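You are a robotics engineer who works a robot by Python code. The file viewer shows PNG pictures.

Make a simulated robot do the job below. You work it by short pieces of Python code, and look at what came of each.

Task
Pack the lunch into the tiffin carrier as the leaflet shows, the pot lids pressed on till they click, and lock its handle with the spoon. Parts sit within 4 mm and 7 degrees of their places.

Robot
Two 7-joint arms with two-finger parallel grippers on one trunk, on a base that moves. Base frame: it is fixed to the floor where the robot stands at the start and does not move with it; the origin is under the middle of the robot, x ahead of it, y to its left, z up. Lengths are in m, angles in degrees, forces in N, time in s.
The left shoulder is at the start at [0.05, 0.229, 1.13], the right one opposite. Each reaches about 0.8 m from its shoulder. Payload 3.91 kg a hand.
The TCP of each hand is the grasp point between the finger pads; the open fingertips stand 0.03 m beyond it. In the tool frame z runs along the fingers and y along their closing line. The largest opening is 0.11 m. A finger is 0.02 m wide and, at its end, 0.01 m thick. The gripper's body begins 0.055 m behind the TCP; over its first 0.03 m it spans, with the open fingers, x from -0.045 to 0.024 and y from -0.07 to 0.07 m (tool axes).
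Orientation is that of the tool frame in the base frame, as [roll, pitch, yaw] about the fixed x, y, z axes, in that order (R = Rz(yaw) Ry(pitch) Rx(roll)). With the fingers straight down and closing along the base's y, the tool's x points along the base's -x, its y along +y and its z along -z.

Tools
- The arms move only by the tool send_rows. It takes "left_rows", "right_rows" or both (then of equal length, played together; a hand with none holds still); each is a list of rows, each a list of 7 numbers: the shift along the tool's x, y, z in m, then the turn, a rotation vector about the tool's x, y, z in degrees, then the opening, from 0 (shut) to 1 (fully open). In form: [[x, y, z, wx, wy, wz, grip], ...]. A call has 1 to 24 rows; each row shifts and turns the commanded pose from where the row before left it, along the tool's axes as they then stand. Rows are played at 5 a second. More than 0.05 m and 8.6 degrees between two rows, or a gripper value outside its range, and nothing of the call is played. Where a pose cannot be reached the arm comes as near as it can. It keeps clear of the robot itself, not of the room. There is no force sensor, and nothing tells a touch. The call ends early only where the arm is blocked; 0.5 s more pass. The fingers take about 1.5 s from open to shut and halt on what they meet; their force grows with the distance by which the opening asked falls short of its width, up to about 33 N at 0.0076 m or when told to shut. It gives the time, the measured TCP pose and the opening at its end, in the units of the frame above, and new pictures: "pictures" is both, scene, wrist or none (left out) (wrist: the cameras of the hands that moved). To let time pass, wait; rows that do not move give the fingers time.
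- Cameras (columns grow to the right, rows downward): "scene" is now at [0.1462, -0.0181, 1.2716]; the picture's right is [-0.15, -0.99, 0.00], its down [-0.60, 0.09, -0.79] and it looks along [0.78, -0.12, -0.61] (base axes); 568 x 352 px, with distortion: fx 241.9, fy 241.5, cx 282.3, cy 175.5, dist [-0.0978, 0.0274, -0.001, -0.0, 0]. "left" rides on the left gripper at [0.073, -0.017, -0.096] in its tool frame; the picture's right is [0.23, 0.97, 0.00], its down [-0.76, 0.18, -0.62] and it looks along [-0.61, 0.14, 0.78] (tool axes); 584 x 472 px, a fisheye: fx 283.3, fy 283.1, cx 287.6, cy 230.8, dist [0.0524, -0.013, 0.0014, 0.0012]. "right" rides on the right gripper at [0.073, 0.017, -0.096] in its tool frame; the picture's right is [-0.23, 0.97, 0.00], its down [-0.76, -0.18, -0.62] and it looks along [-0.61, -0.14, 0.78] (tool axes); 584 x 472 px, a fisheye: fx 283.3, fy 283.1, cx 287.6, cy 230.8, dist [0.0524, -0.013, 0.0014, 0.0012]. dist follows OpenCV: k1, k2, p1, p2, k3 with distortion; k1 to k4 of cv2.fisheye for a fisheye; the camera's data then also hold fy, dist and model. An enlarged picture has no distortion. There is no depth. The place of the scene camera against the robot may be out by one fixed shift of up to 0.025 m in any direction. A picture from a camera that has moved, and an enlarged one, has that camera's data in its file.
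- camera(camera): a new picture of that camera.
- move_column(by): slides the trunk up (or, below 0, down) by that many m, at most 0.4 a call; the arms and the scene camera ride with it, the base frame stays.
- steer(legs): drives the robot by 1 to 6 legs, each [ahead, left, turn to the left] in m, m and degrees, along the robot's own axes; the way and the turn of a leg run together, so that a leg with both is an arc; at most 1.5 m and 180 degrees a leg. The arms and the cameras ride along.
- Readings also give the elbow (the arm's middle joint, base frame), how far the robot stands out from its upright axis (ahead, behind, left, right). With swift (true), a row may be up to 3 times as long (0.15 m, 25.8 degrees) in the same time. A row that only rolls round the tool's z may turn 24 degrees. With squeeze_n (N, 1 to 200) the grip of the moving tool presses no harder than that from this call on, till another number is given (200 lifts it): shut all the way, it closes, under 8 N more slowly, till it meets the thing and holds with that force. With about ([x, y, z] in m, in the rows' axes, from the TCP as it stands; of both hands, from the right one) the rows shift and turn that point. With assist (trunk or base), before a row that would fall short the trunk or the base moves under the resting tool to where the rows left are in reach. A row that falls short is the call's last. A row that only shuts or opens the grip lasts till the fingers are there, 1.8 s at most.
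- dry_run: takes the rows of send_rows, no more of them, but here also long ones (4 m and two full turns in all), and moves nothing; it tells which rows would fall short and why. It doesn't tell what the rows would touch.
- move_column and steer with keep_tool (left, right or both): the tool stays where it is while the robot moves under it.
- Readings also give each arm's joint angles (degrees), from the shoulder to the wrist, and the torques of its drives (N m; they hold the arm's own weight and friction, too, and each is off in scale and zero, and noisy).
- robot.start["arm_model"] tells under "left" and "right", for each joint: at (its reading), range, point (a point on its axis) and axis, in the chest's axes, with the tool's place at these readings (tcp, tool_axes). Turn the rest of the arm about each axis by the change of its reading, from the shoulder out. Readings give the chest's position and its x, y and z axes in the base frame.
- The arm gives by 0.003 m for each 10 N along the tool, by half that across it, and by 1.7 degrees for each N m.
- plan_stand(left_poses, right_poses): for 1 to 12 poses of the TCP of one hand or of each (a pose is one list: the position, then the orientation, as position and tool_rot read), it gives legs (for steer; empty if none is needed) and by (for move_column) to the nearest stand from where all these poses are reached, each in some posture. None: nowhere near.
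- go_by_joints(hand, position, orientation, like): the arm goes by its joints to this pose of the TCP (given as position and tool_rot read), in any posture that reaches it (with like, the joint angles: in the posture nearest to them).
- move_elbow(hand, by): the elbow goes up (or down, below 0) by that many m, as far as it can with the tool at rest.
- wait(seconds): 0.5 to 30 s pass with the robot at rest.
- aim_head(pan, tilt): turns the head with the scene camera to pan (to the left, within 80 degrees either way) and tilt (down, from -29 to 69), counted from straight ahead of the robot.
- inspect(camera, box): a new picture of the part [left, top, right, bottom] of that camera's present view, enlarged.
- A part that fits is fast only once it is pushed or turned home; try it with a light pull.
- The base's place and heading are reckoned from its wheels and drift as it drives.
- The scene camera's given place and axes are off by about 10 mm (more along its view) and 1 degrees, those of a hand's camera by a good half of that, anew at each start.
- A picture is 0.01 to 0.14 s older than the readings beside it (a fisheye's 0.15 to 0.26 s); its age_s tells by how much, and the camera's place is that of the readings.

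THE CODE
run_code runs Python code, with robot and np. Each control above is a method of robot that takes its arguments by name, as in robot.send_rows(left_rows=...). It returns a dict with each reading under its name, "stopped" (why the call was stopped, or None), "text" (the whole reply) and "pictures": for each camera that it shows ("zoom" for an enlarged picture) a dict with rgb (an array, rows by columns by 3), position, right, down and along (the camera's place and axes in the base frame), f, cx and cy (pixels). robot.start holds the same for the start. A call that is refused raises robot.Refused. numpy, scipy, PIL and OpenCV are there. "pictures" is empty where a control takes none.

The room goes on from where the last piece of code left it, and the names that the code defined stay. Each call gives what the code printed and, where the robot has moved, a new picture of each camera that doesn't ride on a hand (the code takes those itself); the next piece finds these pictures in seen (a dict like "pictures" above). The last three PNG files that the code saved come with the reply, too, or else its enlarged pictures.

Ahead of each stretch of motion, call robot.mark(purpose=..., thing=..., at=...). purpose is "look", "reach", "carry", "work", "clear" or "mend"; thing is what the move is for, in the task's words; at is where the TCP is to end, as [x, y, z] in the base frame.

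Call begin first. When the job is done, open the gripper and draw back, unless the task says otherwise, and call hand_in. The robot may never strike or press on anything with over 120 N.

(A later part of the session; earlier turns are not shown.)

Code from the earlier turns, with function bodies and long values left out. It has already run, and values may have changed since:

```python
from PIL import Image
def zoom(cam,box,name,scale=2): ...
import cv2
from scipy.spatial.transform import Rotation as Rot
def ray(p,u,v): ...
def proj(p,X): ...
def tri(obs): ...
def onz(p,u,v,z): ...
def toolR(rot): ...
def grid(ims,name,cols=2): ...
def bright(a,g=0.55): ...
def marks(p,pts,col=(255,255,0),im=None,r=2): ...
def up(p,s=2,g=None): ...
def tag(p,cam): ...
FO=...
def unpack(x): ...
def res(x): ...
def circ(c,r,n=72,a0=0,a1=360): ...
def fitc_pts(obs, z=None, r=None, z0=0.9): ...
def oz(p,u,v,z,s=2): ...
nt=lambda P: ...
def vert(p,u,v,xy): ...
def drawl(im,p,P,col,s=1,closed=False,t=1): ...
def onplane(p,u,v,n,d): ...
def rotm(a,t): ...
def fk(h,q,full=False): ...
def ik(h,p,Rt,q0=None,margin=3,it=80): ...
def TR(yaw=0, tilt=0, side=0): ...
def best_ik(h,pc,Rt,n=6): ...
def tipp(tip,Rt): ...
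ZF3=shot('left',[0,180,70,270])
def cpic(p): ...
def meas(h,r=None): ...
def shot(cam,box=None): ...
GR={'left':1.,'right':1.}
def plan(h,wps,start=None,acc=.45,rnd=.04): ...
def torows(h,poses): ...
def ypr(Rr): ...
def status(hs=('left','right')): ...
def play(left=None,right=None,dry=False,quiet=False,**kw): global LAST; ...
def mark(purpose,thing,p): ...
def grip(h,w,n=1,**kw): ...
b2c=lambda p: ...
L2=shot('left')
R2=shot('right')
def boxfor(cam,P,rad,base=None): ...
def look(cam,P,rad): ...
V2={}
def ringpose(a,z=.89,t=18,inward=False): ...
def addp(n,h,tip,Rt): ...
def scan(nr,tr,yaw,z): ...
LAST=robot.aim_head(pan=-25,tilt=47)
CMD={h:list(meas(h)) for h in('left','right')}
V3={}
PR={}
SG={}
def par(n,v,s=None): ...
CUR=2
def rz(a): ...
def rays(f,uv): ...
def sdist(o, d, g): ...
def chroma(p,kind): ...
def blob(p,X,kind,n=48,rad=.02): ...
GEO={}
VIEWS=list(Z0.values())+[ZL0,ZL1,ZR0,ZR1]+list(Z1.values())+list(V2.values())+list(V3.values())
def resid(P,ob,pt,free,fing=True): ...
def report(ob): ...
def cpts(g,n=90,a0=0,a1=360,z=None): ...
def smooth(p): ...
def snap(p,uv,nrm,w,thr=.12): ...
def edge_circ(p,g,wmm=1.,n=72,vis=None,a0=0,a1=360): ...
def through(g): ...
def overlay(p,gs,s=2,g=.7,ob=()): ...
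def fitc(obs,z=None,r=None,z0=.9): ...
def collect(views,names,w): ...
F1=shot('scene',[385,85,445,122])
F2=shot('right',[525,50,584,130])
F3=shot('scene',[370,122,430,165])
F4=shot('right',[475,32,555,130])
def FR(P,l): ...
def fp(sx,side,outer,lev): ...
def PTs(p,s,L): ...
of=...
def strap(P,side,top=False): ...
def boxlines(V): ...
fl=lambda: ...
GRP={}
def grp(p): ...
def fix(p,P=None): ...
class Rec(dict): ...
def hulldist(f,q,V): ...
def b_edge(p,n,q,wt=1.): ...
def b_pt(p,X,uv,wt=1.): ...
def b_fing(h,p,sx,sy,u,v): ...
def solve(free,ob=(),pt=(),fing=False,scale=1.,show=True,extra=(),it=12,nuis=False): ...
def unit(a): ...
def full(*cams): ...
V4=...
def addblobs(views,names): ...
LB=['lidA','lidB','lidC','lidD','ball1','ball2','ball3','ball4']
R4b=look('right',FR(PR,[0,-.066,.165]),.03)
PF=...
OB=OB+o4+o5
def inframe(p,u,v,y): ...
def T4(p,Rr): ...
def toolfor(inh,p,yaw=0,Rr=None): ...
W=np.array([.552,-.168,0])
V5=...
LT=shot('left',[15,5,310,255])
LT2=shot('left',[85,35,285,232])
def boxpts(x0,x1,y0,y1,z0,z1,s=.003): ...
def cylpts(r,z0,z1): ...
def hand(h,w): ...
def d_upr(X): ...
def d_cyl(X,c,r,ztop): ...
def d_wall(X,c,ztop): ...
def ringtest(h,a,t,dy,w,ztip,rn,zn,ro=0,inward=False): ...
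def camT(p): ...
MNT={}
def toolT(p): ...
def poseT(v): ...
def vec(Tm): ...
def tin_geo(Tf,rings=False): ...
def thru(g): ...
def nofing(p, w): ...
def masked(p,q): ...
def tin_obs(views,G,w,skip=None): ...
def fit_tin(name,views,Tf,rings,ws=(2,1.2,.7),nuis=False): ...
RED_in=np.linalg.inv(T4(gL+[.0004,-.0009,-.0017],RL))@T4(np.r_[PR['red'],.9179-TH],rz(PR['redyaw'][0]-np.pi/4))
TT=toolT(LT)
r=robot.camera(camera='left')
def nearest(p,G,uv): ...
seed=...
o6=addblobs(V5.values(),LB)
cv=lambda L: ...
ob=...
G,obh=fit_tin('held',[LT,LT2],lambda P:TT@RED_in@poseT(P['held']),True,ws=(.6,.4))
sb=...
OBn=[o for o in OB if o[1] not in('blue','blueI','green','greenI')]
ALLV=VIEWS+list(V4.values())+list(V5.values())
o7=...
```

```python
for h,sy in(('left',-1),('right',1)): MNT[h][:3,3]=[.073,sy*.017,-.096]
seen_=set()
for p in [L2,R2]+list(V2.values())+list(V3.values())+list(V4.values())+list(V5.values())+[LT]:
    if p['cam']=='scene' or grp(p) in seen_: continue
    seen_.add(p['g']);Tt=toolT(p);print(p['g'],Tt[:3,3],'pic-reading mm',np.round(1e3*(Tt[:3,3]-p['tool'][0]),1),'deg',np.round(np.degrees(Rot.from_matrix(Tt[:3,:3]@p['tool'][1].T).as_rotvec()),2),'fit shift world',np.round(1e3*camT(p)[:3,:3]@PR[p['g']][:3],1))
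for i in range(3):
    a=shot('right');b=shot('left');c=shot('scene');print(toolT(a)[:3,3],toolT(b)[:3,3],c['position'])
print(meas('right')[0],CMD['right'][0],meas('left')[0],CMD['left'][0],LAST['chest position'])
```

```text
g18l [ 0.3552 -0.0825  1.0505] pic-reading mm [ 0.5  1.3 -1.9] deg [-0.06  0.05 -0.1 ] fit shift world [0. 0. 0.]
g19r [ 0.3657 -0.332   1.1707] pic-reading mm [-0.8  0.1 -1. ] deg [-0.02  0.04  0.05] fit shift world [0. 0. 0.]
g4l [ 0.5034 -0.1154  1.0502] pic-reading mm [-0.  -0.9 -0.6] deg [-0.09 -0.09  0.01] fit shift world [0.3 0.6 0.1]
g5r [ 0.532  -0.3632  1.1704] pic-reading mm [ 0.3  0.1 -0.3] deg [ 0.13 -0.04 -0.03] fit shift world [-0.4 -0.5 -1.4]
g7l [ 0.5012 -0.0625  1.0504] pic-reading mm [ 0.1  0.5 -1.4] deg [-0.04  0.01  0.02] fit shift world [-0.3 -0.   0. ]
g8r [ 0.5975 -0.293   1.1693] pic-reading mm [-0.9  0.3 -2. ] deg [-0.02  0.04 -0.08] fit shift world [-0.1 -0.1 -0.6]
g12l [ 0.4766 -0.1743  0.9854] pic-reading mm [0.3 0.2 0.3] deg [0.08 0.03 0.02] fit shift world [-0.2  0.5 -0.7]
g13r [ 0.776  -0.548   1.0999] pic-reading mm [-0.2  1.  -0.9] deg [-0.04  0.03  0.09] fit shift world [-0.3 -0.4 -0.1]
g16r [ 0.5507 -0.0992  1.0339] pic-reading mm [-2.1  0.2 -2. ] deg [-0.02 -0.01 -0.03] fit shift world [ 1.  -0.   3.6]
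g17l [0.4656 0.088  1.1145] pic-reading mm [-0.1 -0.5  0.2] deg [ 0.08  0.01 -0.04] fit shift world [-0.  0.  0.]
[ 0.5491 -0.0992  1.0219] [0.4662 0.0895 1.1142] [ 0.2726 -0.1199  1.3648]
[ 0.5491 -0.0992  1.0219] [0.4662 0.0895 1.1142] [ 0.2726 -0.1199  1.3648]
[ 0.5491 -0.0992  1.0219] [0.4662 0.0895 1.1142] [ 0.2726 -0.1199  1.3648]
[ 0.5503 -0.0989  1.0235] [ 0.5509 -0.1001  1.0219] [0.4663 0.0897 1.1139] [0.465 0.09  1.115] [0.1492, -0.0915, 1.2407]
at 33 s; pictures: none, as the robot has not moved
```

```python
def grp(p):
    if 'g' not in p:
        key=(p['cam'],)+tuple(np.round(p['position'],4))+tuple(np.round(p['along'],3))
        for k,v in GRP.items():
            if k[0]==key[0] and np.abs(np.array(k[1:4])-p['position']).max()<.0006 and np.abs(np.array(k[4:])-p['along']).max()<.006: p['g']=v;break
        else:
            p['g']=GRP[key]='g%d%s'%(len(GRP),p['cam'][0]);setprior(p)
    return p['g']
def setprior(p):
    if p['cam']=='scene': v=np.zeros(6);s=[.0015]*3+[np.radians(.12)]*3
    else:
        v=np.zeros(6);s=[.001]*3+[np.radians(.08)]*3
        if 'tool' in p:
            tp=toolT(p)[:3,3];est=(tp+p['tool'][0])/2 if 'cmd' not in p else .3*tp+.3*p['tool'][0]+.4*p['cmd']
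            v[:3]=camT(p)[:3,:3].T@(est-tp);s=[.0008]*3+[np.radians(.08)]*3
    par(p['g'],v,s)
done=set()
for p in ALLV+[LT,F1,F2,F3,F4,ZF3,R4b]+[o[1] for o in FO]:
    if grp(p) not in done: done.add(p['g']);keep=PR[p['g']].copy();setprior(p);PR[p['g']]=keep
OB=OBn+o6+o7
rs=solve(None,OB,(),fing=True,it=8,show=['cleft','cright','zt','tin','fg','pot','ring','lid','rb','pot1','pot2','pot3','pot4','lidA','lidB','lidC','lidD'])
for k,v in GRP.items():
    if v in done: print(v,np.round((PR[v]-SG[v][0])[:3]*1e3,1),np.round(np.degrees(PR[v][3:]),2))
_shot=shot
def shot(cam,box=None,free=True):
    p=_shot(cam,box)
    if cam!='scene' and free and np.linalg.norm(CMD[cam][0]-p['tool'][0])<.0045: p['cmd']=CMD[cam][0].copy()
    return p
def sync(h,gain=.3,p=None):
    # nudge my copy of the commanded pose toward what is measured in free air
    p=p or _shot(h);Tt=toolT(p);e=(Tt[:3,3]+p['tool'][0])/2-CMD[h][0]
    w=(Rot.from_matrix(Tt[:3,:3]@CMD[h][1].T).as_rotvec()+Rot.from_matrix(p['tool'][1]@CMD[h][1].T).as_rotvec())/2
    CMD[h]=[CMD[h][0]+gain*e,Rot.from_rotvec(gain*w).as_matrix()@CMD[h][1]]
CMD['left']=[CMD['left'][0]+[.0005,-.0009,-.0008],Rot.from_rotvec(np.radians([-.05,.05,.08])).as_matrix()@CMD['left'][1]]
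CMD['right']=[CMD['right'][0]+[-.0003,.0007,-.0005],Rot.from_rotvec(np.radians([-.13,.16,.14])).as_matrix()@CMD['right'][1]]
G,obh=fit_tin('held',[LT,LT2],lambda P:T4(*(lambda f:(TT[:3,3]+camT(LT)[:3,:3]@P[LT['g']][:3],TT[:3,:3]))(0))@RED_in@poseT(P['held']),True,ws=(.8,.4))
RED_in=RED_in@poseT(PR['held']);print(RED_in)
```

```text
cleft [-0.0027  0.0027  0.0094 -0.0091 -0.0035 -0.0097] +- [0.2 0.6 1.2 0.8 1.1 1.2]
cright [ 0.0034  0.0007  0.0073  0.0028 -0.0016  0.0029] +- [0.3 0.6 1.2 0.8 1.  1.2]
fg [-0.0003  0.0006 -0.0006] +- [0.2 0.4 0.9]
zt [0.8656] +- [1.4]
lid [0.0098 0.0223] +- [0.1 0. ]
rb [0.0181] +- [0.]
lidA [0.5047 0.0568] +- [0.7 0.7]
lidB [ 0.4965 -0.0221] +- [0.6 0.6]
lidC [ 0.6124 -0.0049] +- [0.6 0.6]
lidD [ 0.4932 -0.3926] +- [0.6 0.5]
tin [0.9173 0.0644 0.0612] +- [1.4 0.1 0.1]
ring [0.0349 0.023  0.0205 0.8763] +- [  0.1   0.  100.    1.4]
pot [0.8942 0.0186] +- [1.4 0. ]
pot1 [0.593  0.0813] +- [0.6 0.7]
pot2 [ 0.6917 -0.2165] +- [0.5 0.5]
pot3 [ 0.8915 -0.1397] +- [0.7 0.7]
pot4 [ 0.8975 -0.3997] +- [0.7 0.7]
res med 0.11 p90 0.53
g0s [-0.6 -0.1 -0. ] [-0.01 -0.02  0.  ]
g1l [ 0.  -0.4 -0.4] [0.03 0.03 0.01]
g2r [0.1 0.2 1.3] [-0.04 -0.06 -0.01]
g3l [ 0.7 -0.1 -0.5] [-0.04 -0.   -0.04]
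g4l [-0.5  0.5  0.4] [-0.05  0.04  0.01]
g5r [ 0.5 -0.3  1.3] [0.01 0.03 0.01]
g6s [ 0.4 -0.4  1.1] [0.02 0.01 0.01]
g7l [-0.1 -0.1  0.6] [-0.03 -0.03  0.02]
g8r [ 0.4 -0.5  0.9] [ 0.    0.09 -0.03]
g9s [ 0.8  1.1 -0.6] [-0.02  0.04  0.01]
g10r [-0.5  0.3 -0.2] [-0.03 -0.01  0.04]
g11s [-0.3 -0.6  0. ] [ 0.02 -0.01 -0.01]
g12l [-0.5  0.3  0.7] [ 0.08 -0.05 -0.04]
g13r [ 0.3  0.1 -0.1] [ 0.05 -0.01  0.04]
g16r [ 0.1  1.  -3.2] [-0.01 -0.02 -0.06]
g17l [ 0.1 -0.1 -0.2] [-0.  0. -0.]
held [ 0.0011 -0.0024 -0.0009 -0.0011 -0.001  -0.0131] +- [0.  0.  0.1 1.  1.1 0.8]
res med 0.10 p90 0.29
[[ 0.0131 -0.9999 -0.0011  0.0015]
 [-0.9999 -0.0131  0.001  -0.0633]
 [-0.001   0.0011 -1.      0.0528]
 [ 0.      0.      0.      1.    ]]
at 33 s; pictures: none, as the robot has not moved
```

```python
bx=[40,70,255,255]
a=shot('right',bx);print(a['age_s'])
LAST=robot.wait(seconds=.5);status()
b=shot('right',bx);print(b['age_s'],a['position'],b['position'])
oa=addblobs([a],LB);ob_=addblobs([b],LB)
for x,y in zip(oa,ob_): print(x[1],y[1],x[2].mean(0),y[2].mean(0))
for p,o in((a,oa),(b,ob_)):
    p['g']='tmp';setprior(p);pri=SG['tmp'][0].copy();SG['tmp']=(pri,np.array([.003]*3+[.0014]*3));solve(['tmp'],o,show=False);print('tool by picture',toolT(p)[:3,3],'by landmarks',toolT(p)[:3,3]+camT(p)[:3,:3]@PR['tmp'][:3])
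```

```text
0.233
left [0.4664 0.0896 1.1136] [95.2 -0.1  0. ] err mm [ 0.9  0.5 -0.6] deg [-0.05 -0.06  0.12] open 0.0029 q [113.5, 37.1, -103.5, 119.7, -73.2, 81.8, -19.6] elb [0.3263 0.3517 1.3417]
right [ 0.5503 -0.099   1.0235] [-179.53   -9.8    -0.19] err mm [-0.3  0.4  2.1] deg [-0.07 -0.06  0.03] open 0.0041 q [104.2, 29.7, -111.3, 117.3, -95.4, 73.7, 101.0] elb [ 0.5396 -0.3856  1.2989]
0.21 [ 0.6047 -0.1154  1.1291] [ 0.6046 -0.1155  1.1291]
lidA lidA [402.4062 456.875 ] [401.9583 458.1875]
lidB lidB [527.5312 441.6042] [527.1042 442.7708]
lidC lidC [418.7292 233.1354] [418.3646 233.8229]
ball1 ball1 [274.1354 483.1979] [273.0625 484.5625]
ball2 ball2 [125.4688 313.7188] [124.5521 314.3021]
tool by picture [ 0.5491 -0.0992  1.0219] by landmarks [ 0.5506 -0.1     1.0229]
tool by picture [ 0.5491 -0.0992  1.0219] by landmarks [ 0.5508 -0.0998  1.0217]
at 34 s; pictures: scene, 170_zoom.png, 172_zoom.png
```

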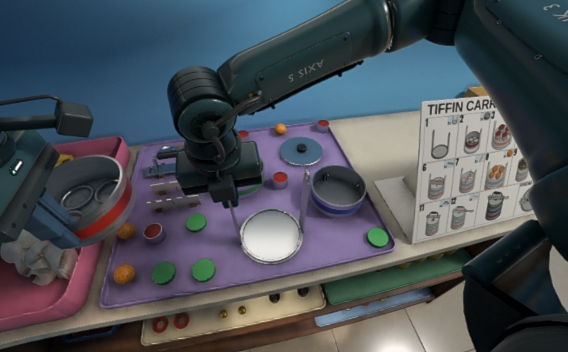

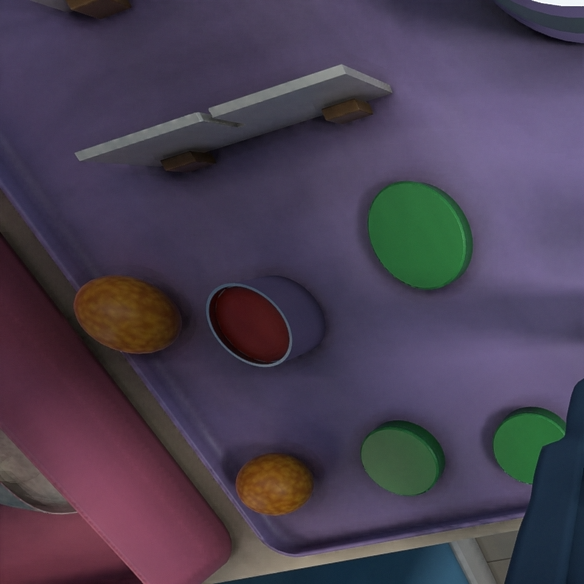

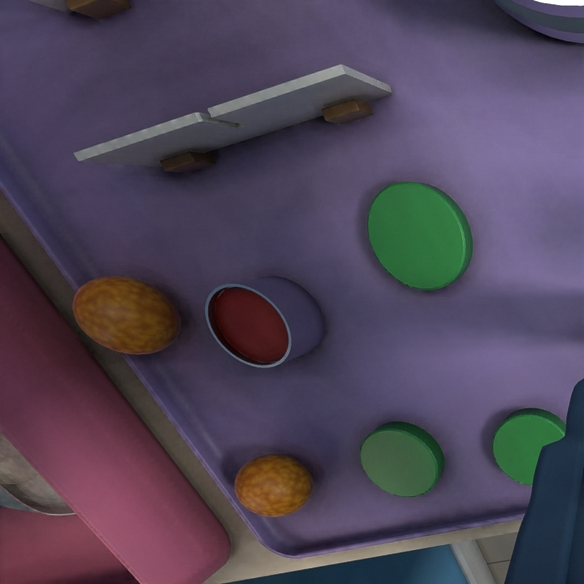

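```python
SG['g16r']=(SG['g16r'][0],np.array([.004]*3+[.002]*3))
for k in('g12l','g13r'): SG[k]=(SG[k][0],np.array([.0013]*3+[.0015]*3))
del b['g'];b['cmd']=np.array([.5509,-.1001,1.0219]);grp(b);setprior(b)
c_=shot('right',[455,0,584,125]);OB+=ob_+collect([b,c_],['blue','blueI','pot1','pot2'],1.)
rs=solve(None,OB,(),fing=True,it=6,show=['cleft','cright','zt','tin','fg','pot','pot2'])
CMD['right'][0]=toolT(b)[:3,3]+camT(b)[:3,:3]@PR[b['g']][:3];print(CMD['right'][0])
def hold(pl,n=2): return pl+[pl[-1]]*n
def delay(h,pl,n): return [(CMD[h][0],CMD[h][1],GR[h])]*n+pl
p0,R0_=CMD['right']
mark('clear','carrier frame',p0-.075*R0_[:,2])
grip('right',.026,quiet=True)
Rp2=TR(-75,-18)
PR_=plan('right',[(p0+[0,0,.08],R0_,.03,.12,.02),(np.array([.66,-.15,1.10]),TR(-135,-14),.045,.22),(np.array([.725,-.225,.99]),Rp2,.055,.2)])
tgt=toolfor(RED_in,W+[0,0,1.063])
PL=delay('left',plan('left',[(tgt[0]+[0,.03,.004],tgt[1],0,.16),(*tgt,0,.1)]),8)
print(len(PL),len(PR_));play(PL,PR_,dry=True)
```

```text
cleft [-0.0028  0.0028  0.0089 -0.0092 -0.0035 -0.0096] +- [0.2 0.6 1.2 0.8 1.2 1.3]
cright [ 0.003   0.0007  0.0079  0.0028 -0.0016  0.0031] +- [0.3 0.6 1.2 0.8 1.  1.3]
fg [-0.0003  0.0008 -0.0007] +- [0.2 0.4 0.9]
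zt [0.8667] +- [1.5]
tin [0.9182 0.0643 0.0611] +- [1.4 0.1 0.1]
pot [0.8952 0.0186] +- [1.5 0. ]
pot2 [ 0.6916 -0.2163] +- [0.6 0.5]
res med 0.12 p90 0.53
[ 0.5505 -0.1001  1.0231]
["right joints allow a turn about the tool's z of: [70.0, -270.0]"]
18 20
every row is in reach
at 34 s; pictures: scene, 174_zoom.png
```

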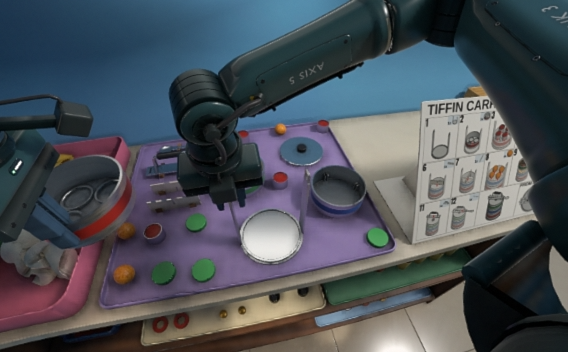

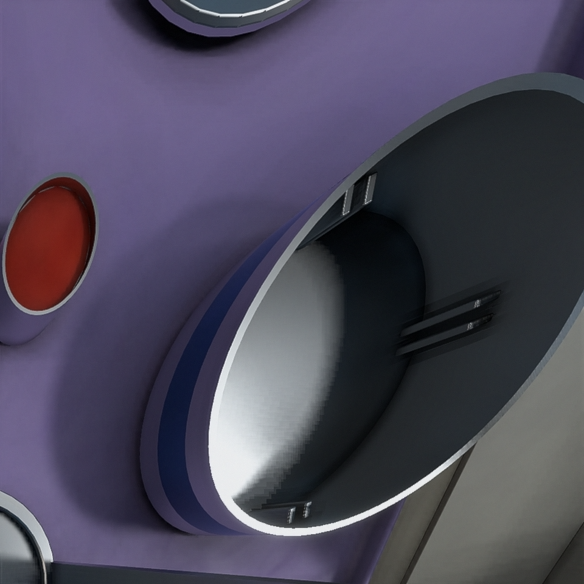

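```python
from scipy.spatial import cKDTree
def cloud(h,pose,extra=None):
    b,f=hand(h,pose[2]*.11);X=np.vstack([b[::3],f[::5]]+([] if extra is None else [extra]));return X@pose[1].T+pose[0]
def tinpts(inh): X=cylpts(.0642,0,.052);return X@inh[:3,:3].T+inh[:3,3]
def gap(PL,PR_,eL=None,eR=None):
    N=max(len(PL),len(PR_));o=[]
    for i in range(N):
        a=cloud('left',PL[min(i,len(PL)-1)],eL);b=cloud('right',PR_[min(i,len(PR_)-1)],eR);o.append(int(1e3*cKDTree(a).query(b)[0].min()))
    return o
def upgap(h,pl,e=None): return [int(1e3*d_upr(cloud(h,q,e))) for q in pl]
print(gap(PL,PR_,tinpts(RED_in)));print(upgap('right',PR_));print(upgap('left',PL,tinpts(RED_in)))
FS=[shot('scene',[225,165,320,270]),shot('right',[275,40,450,215])]
assert min(gap(PL,PR_,tinpts(RED_in)))>25
mark('carry','red tin',toolfor(RED_in,W+[0,0,.87])[0])
play(hold(PL),hold(PR_))
grid(full('left','right'),'a.png');full('scene')
```

```text
[45, 46, 42, 38, 50, 67, 87, 107, 115, 113, 104, 86, 71, 58, 49, 45, 48, 56, 67, 72]
[450, 454, 459, 460, 448, 432, 418, 399, 381, 366, 352, 340, 329, 319, 305, 291, 279, 265, 255, 250]
[625, 625, 625, 625, 625, 625, 625, 625, 611, 583, 552, 522, 492, 463, 433, 407, 390, 380]
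["left joints allow a turn about the tool's z of: [160.0, -200.0]", "right joints allow a turn about the tool's z of: [250.0, -100.0]"]
left [ 0.4876 -0.1671  1.1162] [90.8  0.4  0.1] err mm [-1.1  0.4  0.3] deg [ 0.34 -0.15  0.05] open 0.0029 q [111.3, -10.4, -96.8, 88.0, -68.5, 80.9, -7.7] elb [0.4234 0.1226 1.3463]
right [ 0.7242 -0.2266  0.9898] [-75.2 -18.1  -0. ] err mm [-0.8 -1.6 -0.2] deg [ 0.1   0.03 -0.2 ] open 0.055 q [87.5, 47.5, -99.3, 77.2, -72.4, 70.6, -65.6] elb [ 0.5155 -0.4691  1.2262]
at 39 s; pictures: scene, a.png
```

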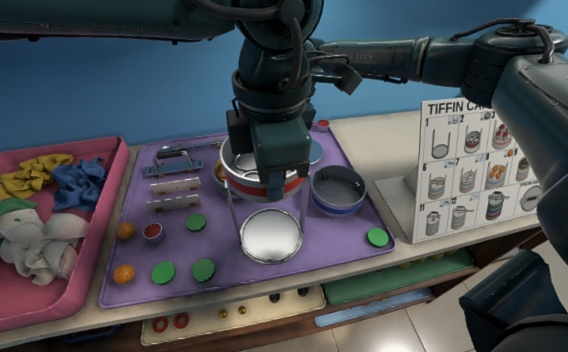

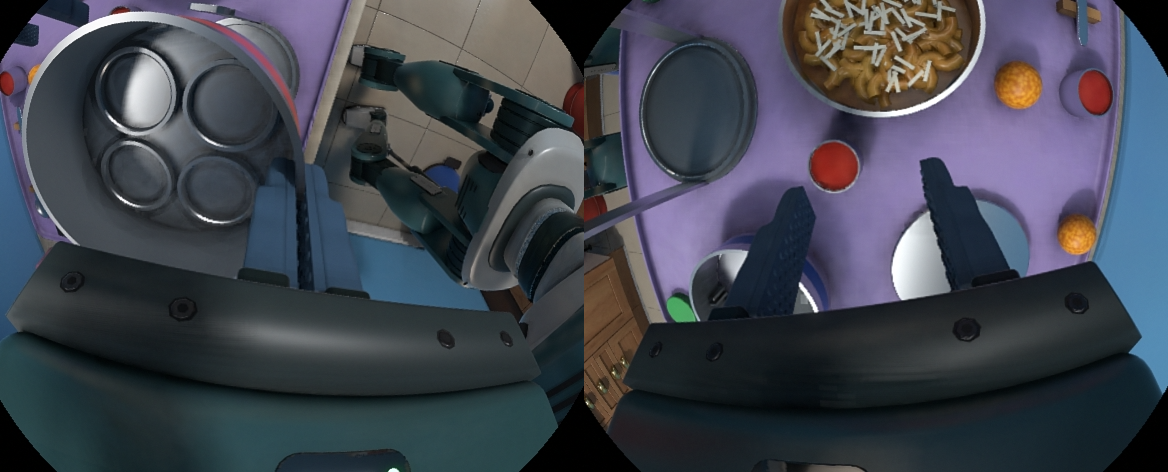

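```python
PR['fr'][:]=[.5505,-.168,.8667,np.radians(-.5)]
A1=shot('scene',[210,130,325,215]);A2=shot('left',[160,0,310,110]);A3=shot('right',[10,5,190,235]);A4=shot('scene',[225,195,320,270])
TT=toolT(A2);PR['held'][:]=0
G=tin_geo(lambda P:T4(*CMD['left'])@RED_in)
Image.fromarray(overlay(A1,fl()+[g(PR) for g in G.values()],2)).save('a.png')
grid([overlay(A2,fl()+[g(PR) for g in G.values()]+['fring'],1.2),overlay(A3,fl()+['fring'],1.2)],'b.png');Image.fromarray(overlay(A4,fl()+['fring'],2)).save('c.png')
```

```text
at 39 s; pictures: a.png, b.png, c.png
```

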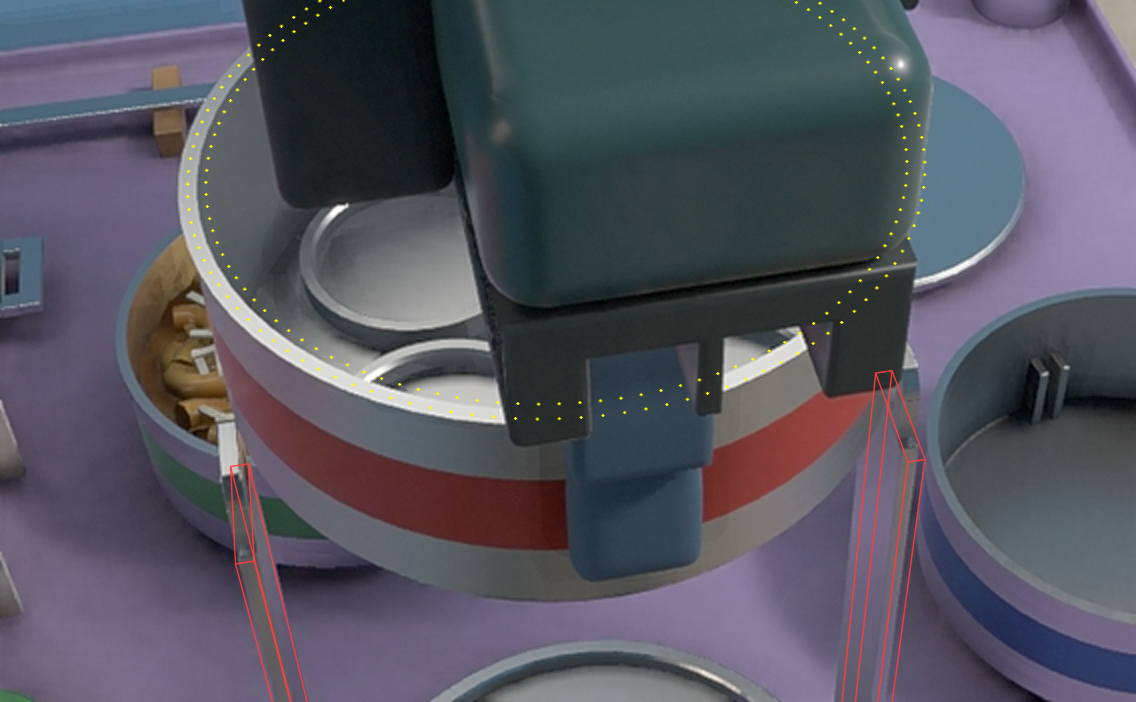

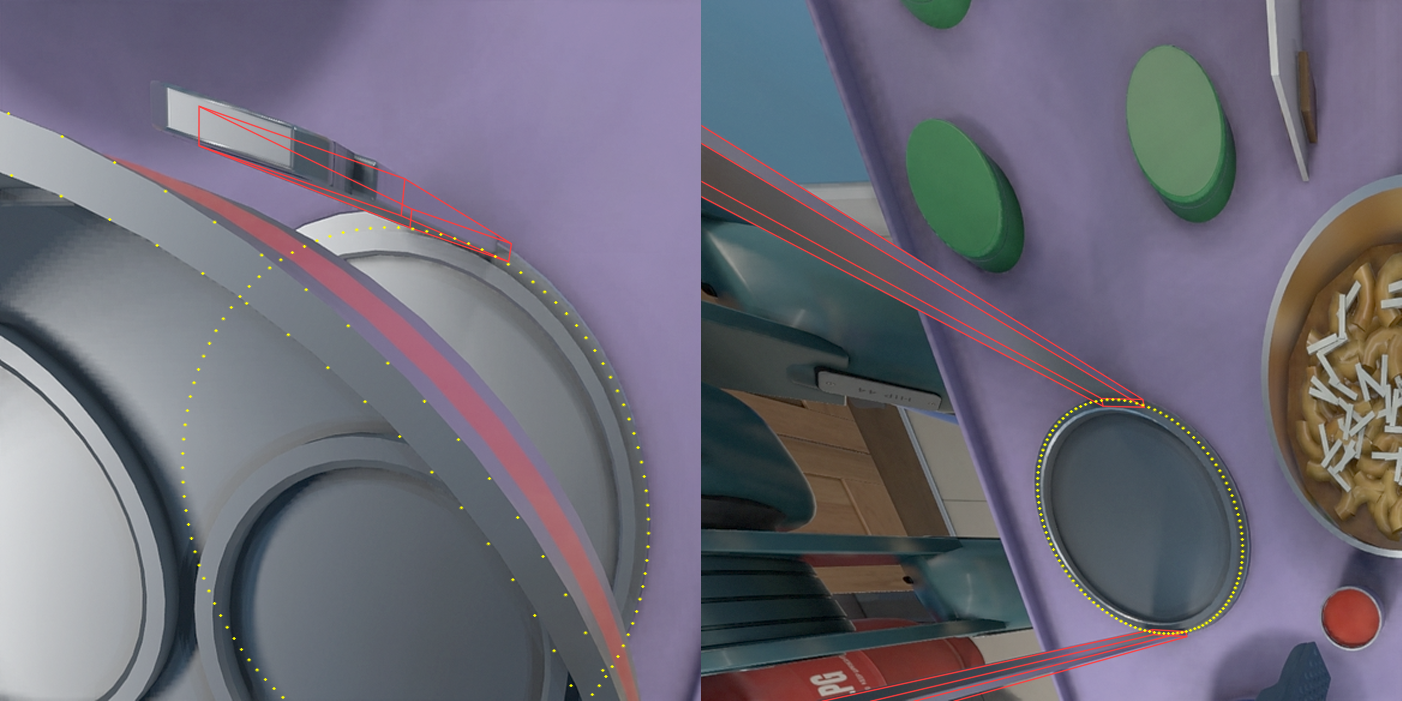

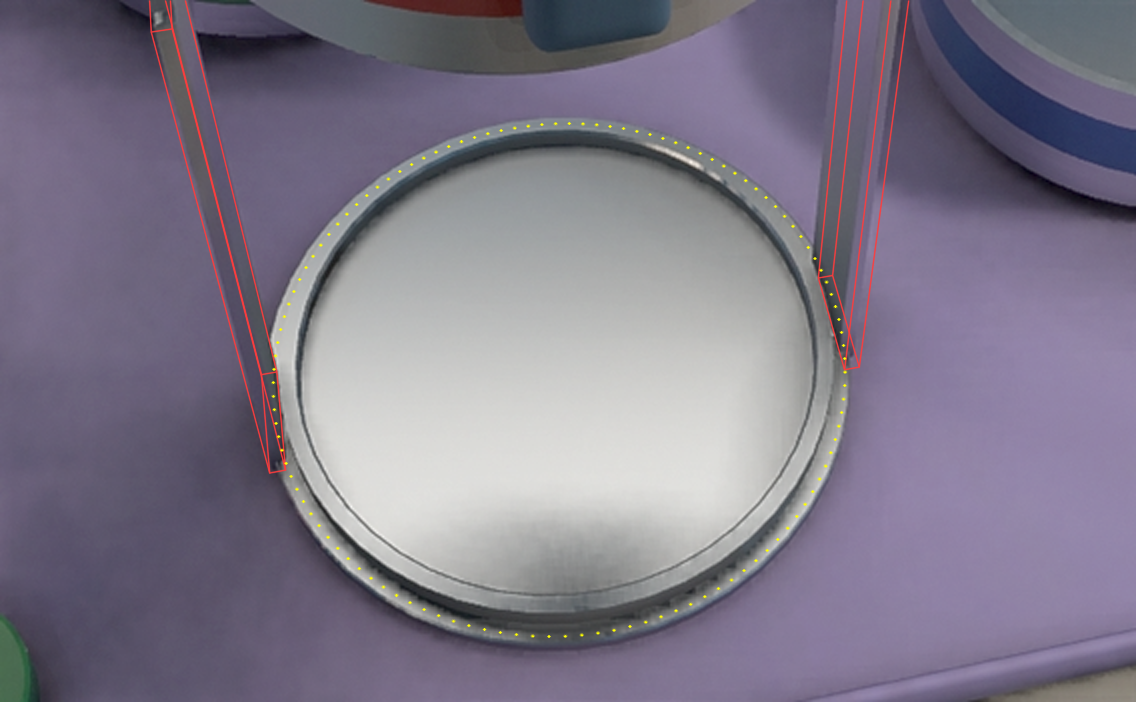

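```python
par('fring',[.0648,.011,.061])
GEO['fringI']=lambda P:('c',P['fr'][:2],P['fr'][2]+P['fring'][1],P['fr'][2]+P['fring'][1],P['fring'][2])
PR['fd'][:]=[.0699,.0038,.0129,.1646,.1828,.0068]
A5=shot('scene',[105,212,225,292]);A6=shot('scene',[300,158,400,252]);A7=shot('right',[50,30,180,190]);A8=shot('right',[185,0,405,200]);A9=shot('right',[400,50,530,265])
lm=addblobs([A3,A5,A6,A9],LB)+collect([A6,A8,A3],['blue','blueI','green','greenI','pot2'],1.2)+collect([A9],['pot3'],1.2)
sd=[(A4,'fring',np.array([(565,117),(273,340),(560,611),(400,168),(720,165),(380,548),(740,548)])/2),(A4,'fringI',np.array([(297,370),(560,594),(817,360)])/2)]
pf=PTs(A2,1.2,[(fp(1,-1,1,2),167,87),(fp(-1,-1,1,2),293,126),(fp(-1,-1,0,2),292,168),(fp(1,-1,0,2),167,127)])
SG['fr']=(PR['fr'].copy(),np.array([.01,.01,.0003,.05]))
solve(['fr','fring'],lm+sd,pf,nuis=True,scale=2)
for w in(.8,.5):
    of2=collect([A4,A7,FS[0],FS[1]],['fring','fringI'],w);solve(['fr','fring'],lm+of2+sd,pf,nuis=True)
print(np.degrees(PR['fr'][3]))
for p in(A2,A3,A4): print(p['g'],1e3*camT(p)[:3,:3]@(PR[p['g']]-SG[p['g']][0])[:3])
def truetool(p):
    Tt=toolT(p);Tc=camT(p);v=PR[grp(p)];D=T4(Tc[:3,3]+Tc[:3,:3]@v[:3],Tc[:3,:3]@cv2.Rodrigues(v[3:])[0]);return D@np.linalg.inv(MNT[p['cam']])
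Tt=truetool(A2)@RED_in;print('tin bottom',Tt[:3,3],Rot.from_matrix(Tt[:3,:3]).as_euler('xyz',degrees=True),'off',1e3*(Tt[:3,3]-PR['fr'][:3]))
grid([overlay(A2,fl()+['fring','fringI'],1),overlay(A7,fl()+['fring','fringI'],1),overlay(FS[1],fl()+['fring','fringI'],1),overlay(A4,fl()+['fring','fringI'],1)],'b.png')
```

```text
fr [ 0.5529 -0.1683  0.8667  0.0098] +- [ 1.2  0.3  0.3 12.8]
fring [0.0652 0.0079 0.0614] +- [0.4 2.2 0.4]
res med 0.24 p90 1.09
fr [ 0.553  -0.1683  0.8667  0.0066] +- [ 0.1  0.1  0.3 10. ]
fring [0.0652 0.0078 0.0614] +- [0.1 0.3 0.1]
res med 0.24 p90 1.00
fr [ 0.553  -0.1682  0.8667  0.0067] +- [ 0.1  0.1  0.3 10. ]
fring [0.0653 0.0079 0.0614] +- [0.1 0.3 0.1]
res med 0.24 p90 0.90
0.38490194558747415
g21l [-0.0222  0.6325 -0.203 ]
g22r [ 0.1843 -0.1481 -0.4008]
g9s [-0.7003 -0.5465 -0.1386]
tin bottom [ 0.5515 -0.167   1.0632] [ 0.2466 -0.0827  0.1455] off [ -1.4807   1.2299 196.474 ]
at 39 s; pictures: b.png
```

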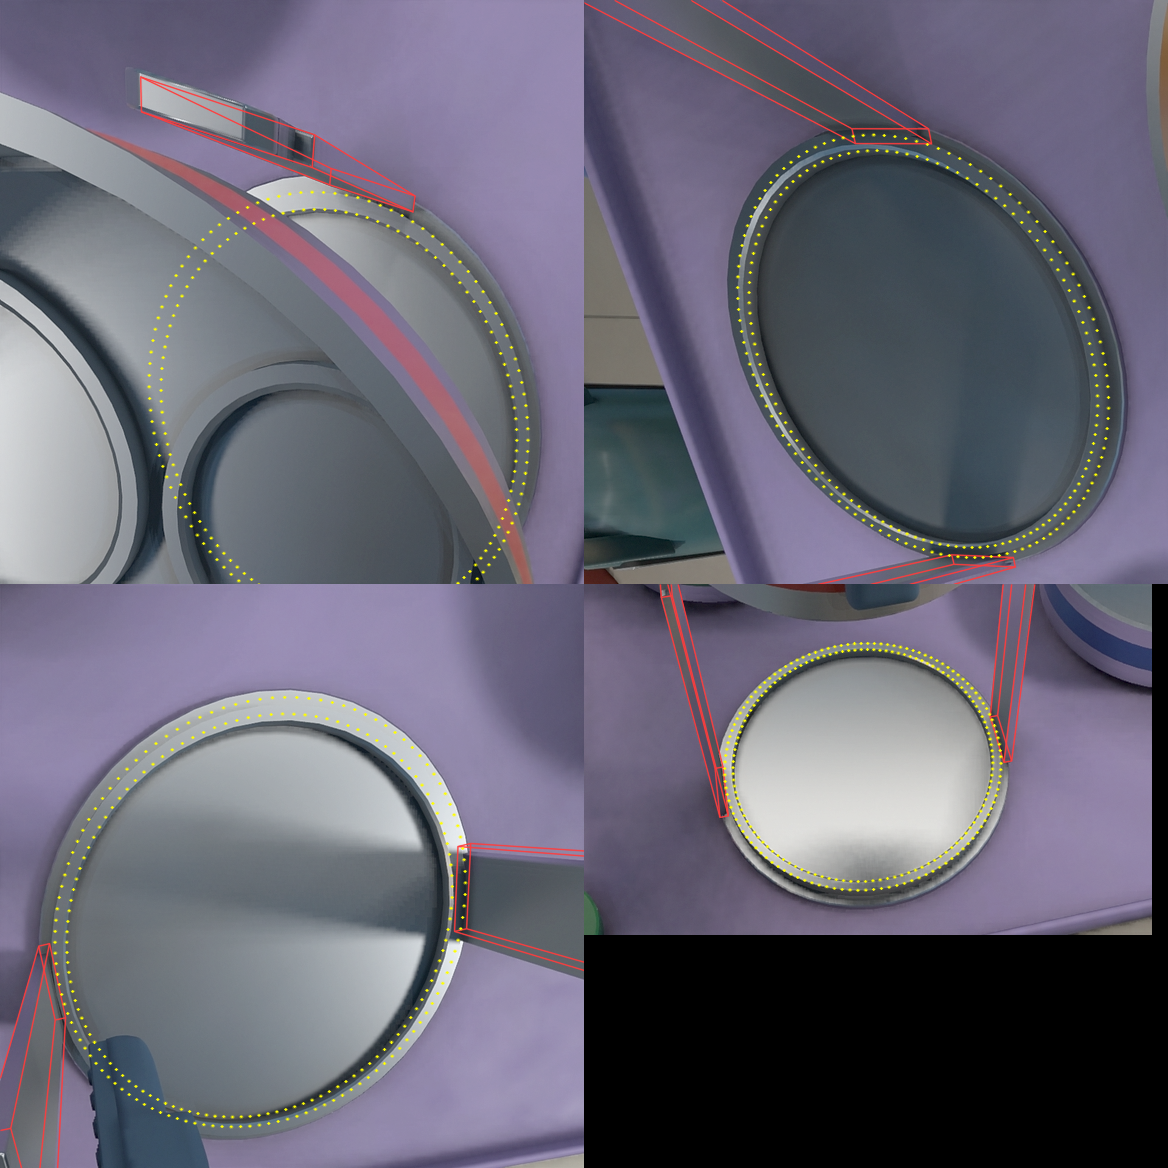

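```python
def edge_sil(p,g,wmm=1.,n=72):
    f=fix(p);out=[]
    for z in(g[2],g[3]):
        gg=(g[0],g[1],z,z)+tuple(g[4:])
        def vis(f,X):
            d=X-f['position'];return sdist(f['position'],d/np.linalg.norm(d,axis=1)[:,None],g)[0]>-2e-5
        q=edge_circ(p,gg,wmm,n,vis)
        if len(q): out.append(q)
    return np.vstack(out) if out else np.zeros((0,2))
def edge_line(p,A_,B_,wmm=1.,n=24):
    f=fix(p);X=A_+np.linspace(.04,.96,n)[:,None]*(B_-A_);dep=(X-f['position'])@f['along'];X=X[dep>.03]
    if len(X)<3: return np.zeros((0,2))
    uv=proj(f,X);t=uv[-1]-uv[0];t/=np.linalg.norm(t);w=max(1.5,wmm*1e-3*f['f']/np.median(dep[dep>.03]));return snap(p,uv,np.tile([-t[1],t[0]],(len(uv),1)),min(w,12))
def strap_obs(views,w,zr=(.02,.16),sides=(1,-1)):
    ob=[]
    for p in views:
        f=fix(p)
        for side in sides:
            V=strap(PR,side)[:4];az=np.arctan2(*((V[:,:2]-f['position'][:2])@rz(np.arctan2(*(V.mean(0)-f['position'])[1::-1]))[:2,:2]).T[::-1])
            for i in(int(az.argmin()),int(az.argmax())):
                fn=lambda P,side=side,i=i:('l',strap(P,side)[i]+[0,0,zr[0]],strap(P,side)[i]+[0,0,zr[1]])
                g=fn(PR);q=masked(p,edge_line(p,g[1],g[2],w))
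                if len(q)>5: ob.append((p,fn,q))
    return ob
par('flange',[.069,.003],[.002,.001]);par('ffloor',[.0602,.003],[.002,.001])
GEO['flange']=lambda P:('c',P['fr'][:2],P['fr'][2],P['fr'][2]+P['flange'][1],P['flange'][0])
FV=[A4,A7,FS[0],FS[1],A3,A1]
PR['fr'][3]=np.radians(-.8)
for w in(2,1.2,.7):
    ofl=[(p,'flange',masked(p,edge_sil(p,GEO['flange'](PR),w))) for p in FV[:4]];ost=strap_obs(FV,w)
    rs=solve(['fr','fring','flange'],lm+ofl+ost+collect([A4,FS[0]],['fring'],.7)+sd,pf,nuis=True,show=w<1)
print(np.degrees(PR['fr'][3]))
for p in(A2,A3,A4,FS[1]): print(p['g'],1e3*camT(p)[:3,:3]@(PR[p['g']]-SG[p['g']][0])[:3])
Tt=truetool(A2)@RED_in;print('tin bottom',Tt[:3,3],Rot.from_matrix(Tt[:3,:3]).as_euler('xyz',degrees=True),'off',1e3*(Tt[:3,3]-PR['fr'][:3]))
grid([overlay(p,fl()+['fring'],1,ob=ofl+ost) for p in(A2,A7,FS[1],FS[0])],'b.png')
```

```text
fr [ 0.5519 -0.1675  0.8667  0.011 ] +- [0.1 0.1 0.2 1.6]
fring [0.0654 0.0098 0.0614] +- [0.1 0.4 0.4]
flange [0.0694 0.0032] +- [0.1 0.4]
res med 0.22 p90 0.82
0.6274862392473882
g21l [-0.6951  1.2124 -0.4   ]
g22r [ 0.4391 -0.1681 -0.3812]
g9s [-2.1384  1.103  -0.3928]
g23r [ 1.0219 -0.1127 -1.0844]
tin bottom [ 0.5508 -0.1663  1.063 ] [ 0.2627 -0.063   0.1486] off [ -1.1209   1.1559 196.3215]
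at 39 s; pictures: b.png
```

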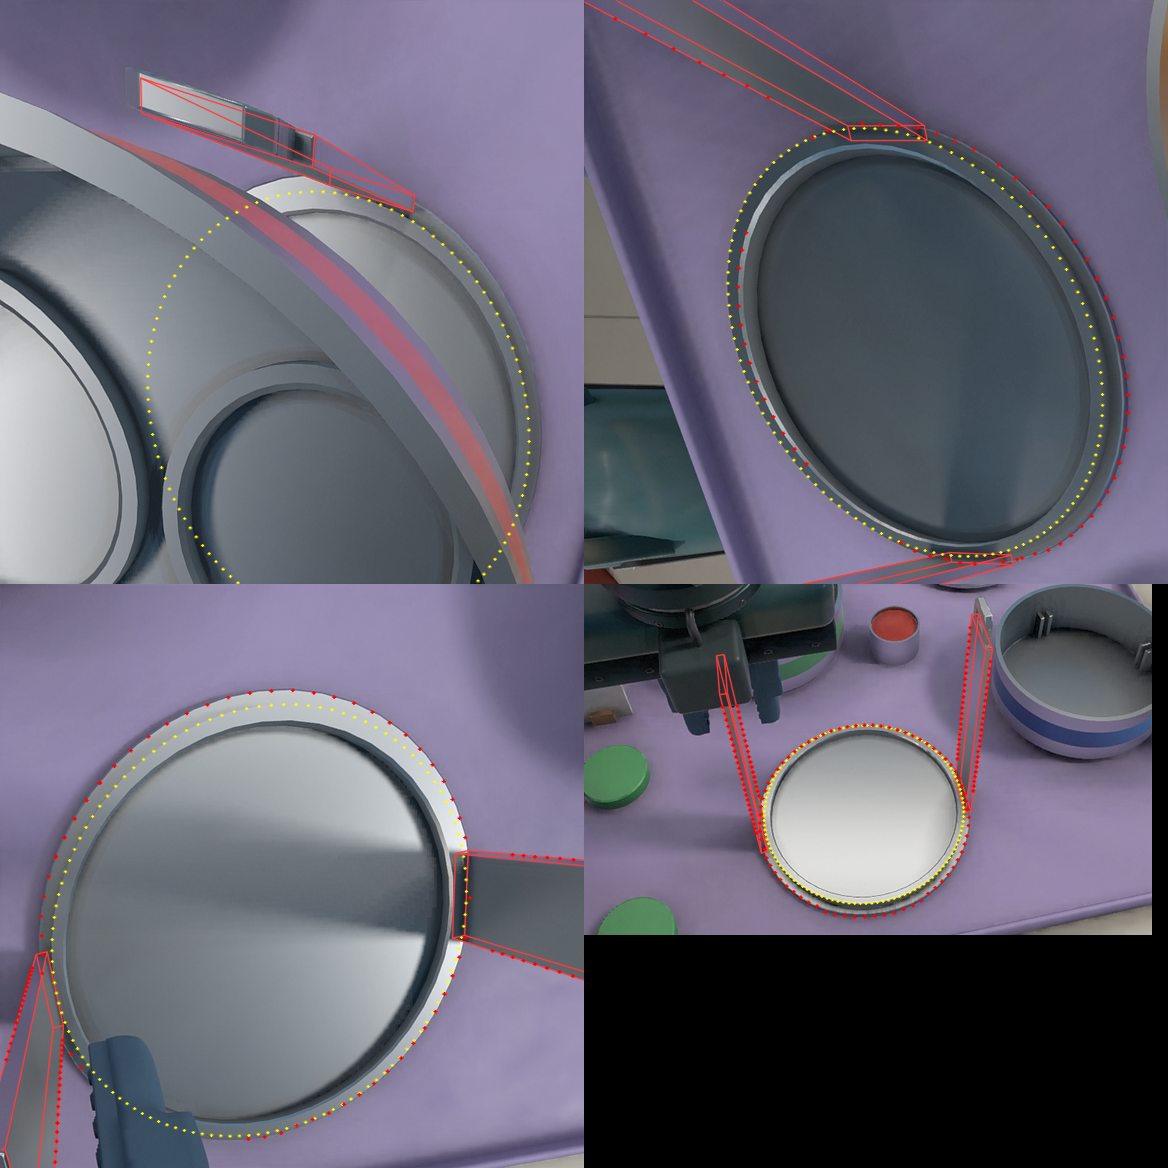

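```python
EP=[0]
_play=play
def play(left=None,right=None,dry=False,quiet=False,**kw):
    if not dry: EP[0]+=1
    return _play(left,right,dry=dry,quiet=quiet,**kw)
def grp(p):
    if 'g' not in p:
        key=(p['cam'],'ep',p.get('ep',EP[0]))
        if key not in GRP: p['g']=GRP[key]='g%d%s'%(len(GRP),p['cam'][0]);setprior(p)
        p['g']=GRP[key]
    return p['g']
_shot2=shot
def shot(cam,box=None,free=True):
    p=_shot2(cam,box,free);p['ep']=EP[0];p['st']=CUR;return p
def adopt(h,p,gain=1.):
    # take the pose found from a picture as my copy of the commanded pose
    Tt=truetool(p);w=Rot.from_matrix(Tt[:3,:3]@CMD[h][1].T).as_rotvec();e=Tt[:3,3]-CMD[h][0]
    CMD[h]=[CMD[h][0]+gain*e,Rot.from_rotvec(.6*gain*w).as_matrix()@CMD[h][1]];print('adopt',h,np.round(1e3*e,1),np.round(np.degrees(w),2))
adopt('left',A2)
C0=PR['fr'][:3].copy();FY=np.degrees(PR['fr'][3])
at=lambda z:toolfor(RED_in,[C0[0],C0[1],z],FY)
mark('carry','red tin',at(.87)[0])
play(hold(plan('left',[(*at(1.056),0,.03,.002),(*at(1.03),0,.035),(*at(.90),0,.09),(*at(.884),0,.04)])))
full('left','scene','right')
B1=shot('scene',[215,160,325,275]);B2=shot('left',[15,5,310,255]);B3=shot('right',[40,20,190,200])
G=tin_geo(lambda P:T4(*CMD['left'])@RED_in,True)
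Image.fromarray(overlay(B1,fl()+[g(PR) for g in G.values()],2)).save('a.png')
grid([overlay(p,fl()+[g(PR) for g in G.values()],1.2) for p in(B2,B3)],'b.png')
```

```text
adopt left [-1.3  1.3 -0.1] [ 0.26 -0.06  0.15]
["left joints allow a turn about the tool's z of: [160.0, -180.0]"]
left [ 0.4887 -0.1696  0.9364] [91.  -0.2 -0.1] err mm [ 0.1 -2.  -0.5] deg [-0.27  0.04 -0.38] open 0.0029 q [94.3, -15.9, -115.3, 84.8, -82.6, 63.9, -5.0] elb [0.4433 0.1    1.2564]
at 42 s; pictures: scene, a.png, b.png
```

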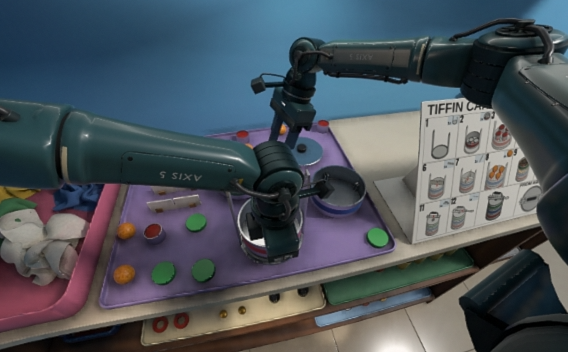

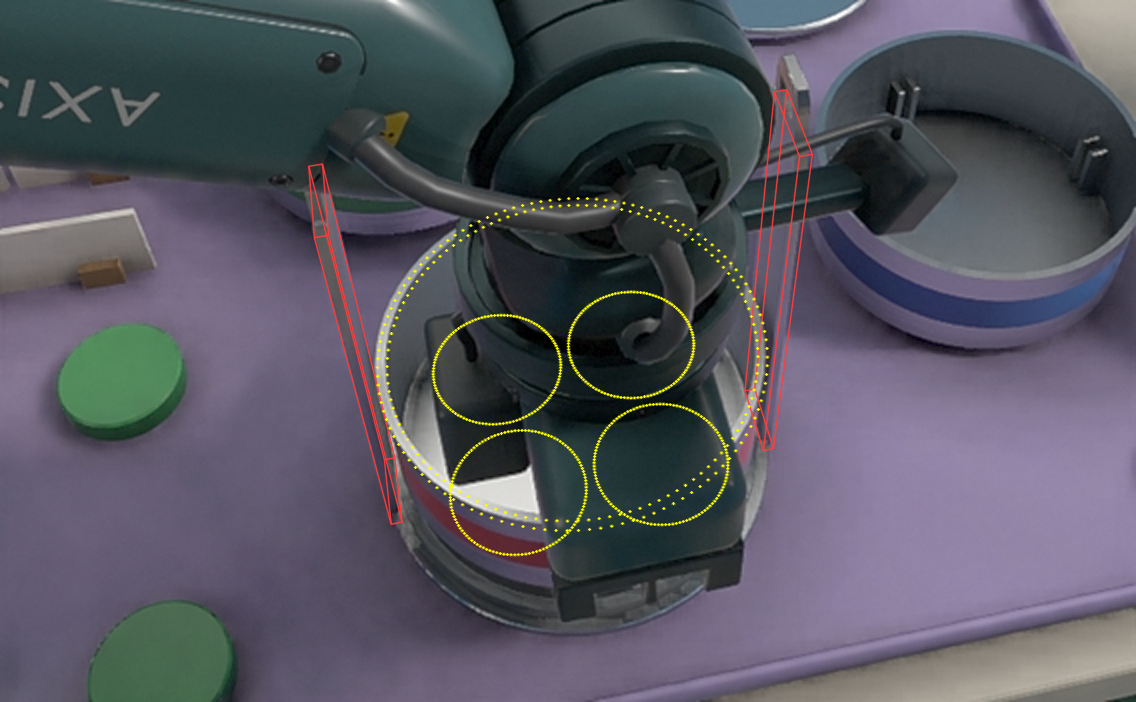

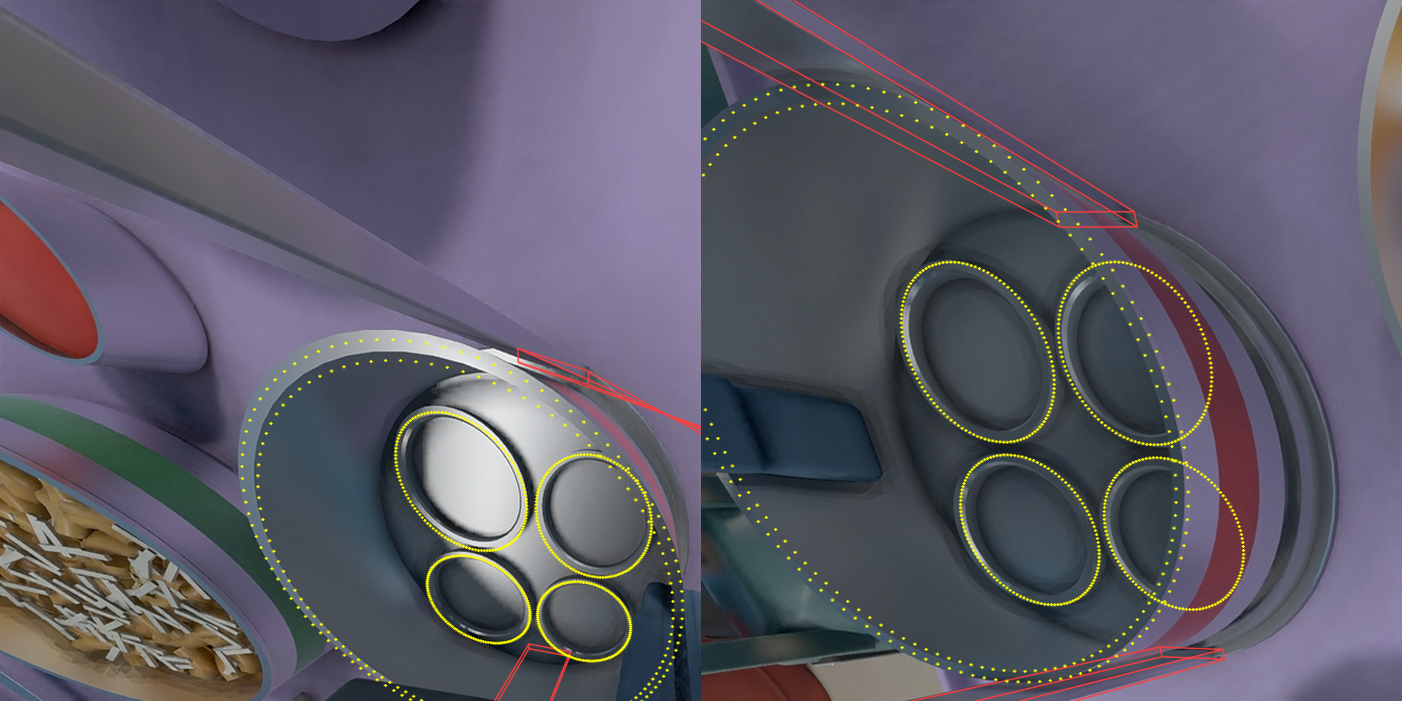

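```python
par('obj',np.zeros(6),[.003]*3+[.01,.01,.02]);Tn=T4(*CMD['left'])@RED_in
G=tin_geo(lambda P:Tn@poseT(P['obj']),True)
B4=shot('right',[185,0,405,200]);B5=shot('scene',[105,212,225,292]);B6=shot('scene',[300,158,400,252])
lm=addblobs([B5,B6],LB)+collect([B4,B6],['blue','blueI','green','greenI','pot2'],1.2)
SG['fr']=(PR['fr'].copy(),np.array([.002,.002,.0002,.01]))
def arcmask(p,q,a0,a1,z=None):
    if not len(q): return q
    o,d=rays(fix(p),q);X=o+d*(((z or PR['fr'][2])-o[2])/d[:,2])[:,None];a=np.degrees(np.arctan2(X[:,1]-PR['fr'][1],X[:,0]-PR['fr'][0]));return q[(a-a0)%360<(a1-a0)%360]
for w in(1.2,.7):
    ob=tin_obs([B3],G,w)+tin_obs([B1],{k:G[k] for k in'oi'},w)
    ofl=[(B3,'flange',arcmask(B3,edge_sil(B3,GEO['flange'](PR),w),-70,70)),(B1,'flange',arcmask(B1,edge_sil(B1,GEO['flange'](PR),w),105,185))]+strap_obs([B3,B1],w,(.08,.15))
    solve(['obj','fr'],ob+ofl+lm,nuis=True,show=w<1)
Tt=Tn@poseT(PR['obj']);print(Tt[:3,3],Rot.from_matrix(Tt[:3,:3]).as_euler('xyz',degrees=True),'off',1e3*(Tt[:3,3]-PR['fr'][:3]))
grid([overlay(p,fl()+[g(PR) for g in G.values()],1,ob=ob+ofl) for p in(B3,B1)],'b.png')
```

```text
obj [ 0.0006  0.0002 -0.0007 -0.0038 -0.0099  0.0048] +- [0.2 0.2 0.2 2.  1.8 2.8]
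fr [ 0.5521 -0.1674  0.8668  0.0146] +- [0.1 0.2 0.2 4.6]
res med 0.27 p90 1.14
[ 0.5525 -0.1673  0.8833] [-0.2167 -0.5692  0.9057] off [ 0.4399  0.0669 16.4987]
at 42 s; pictures: b.png
```

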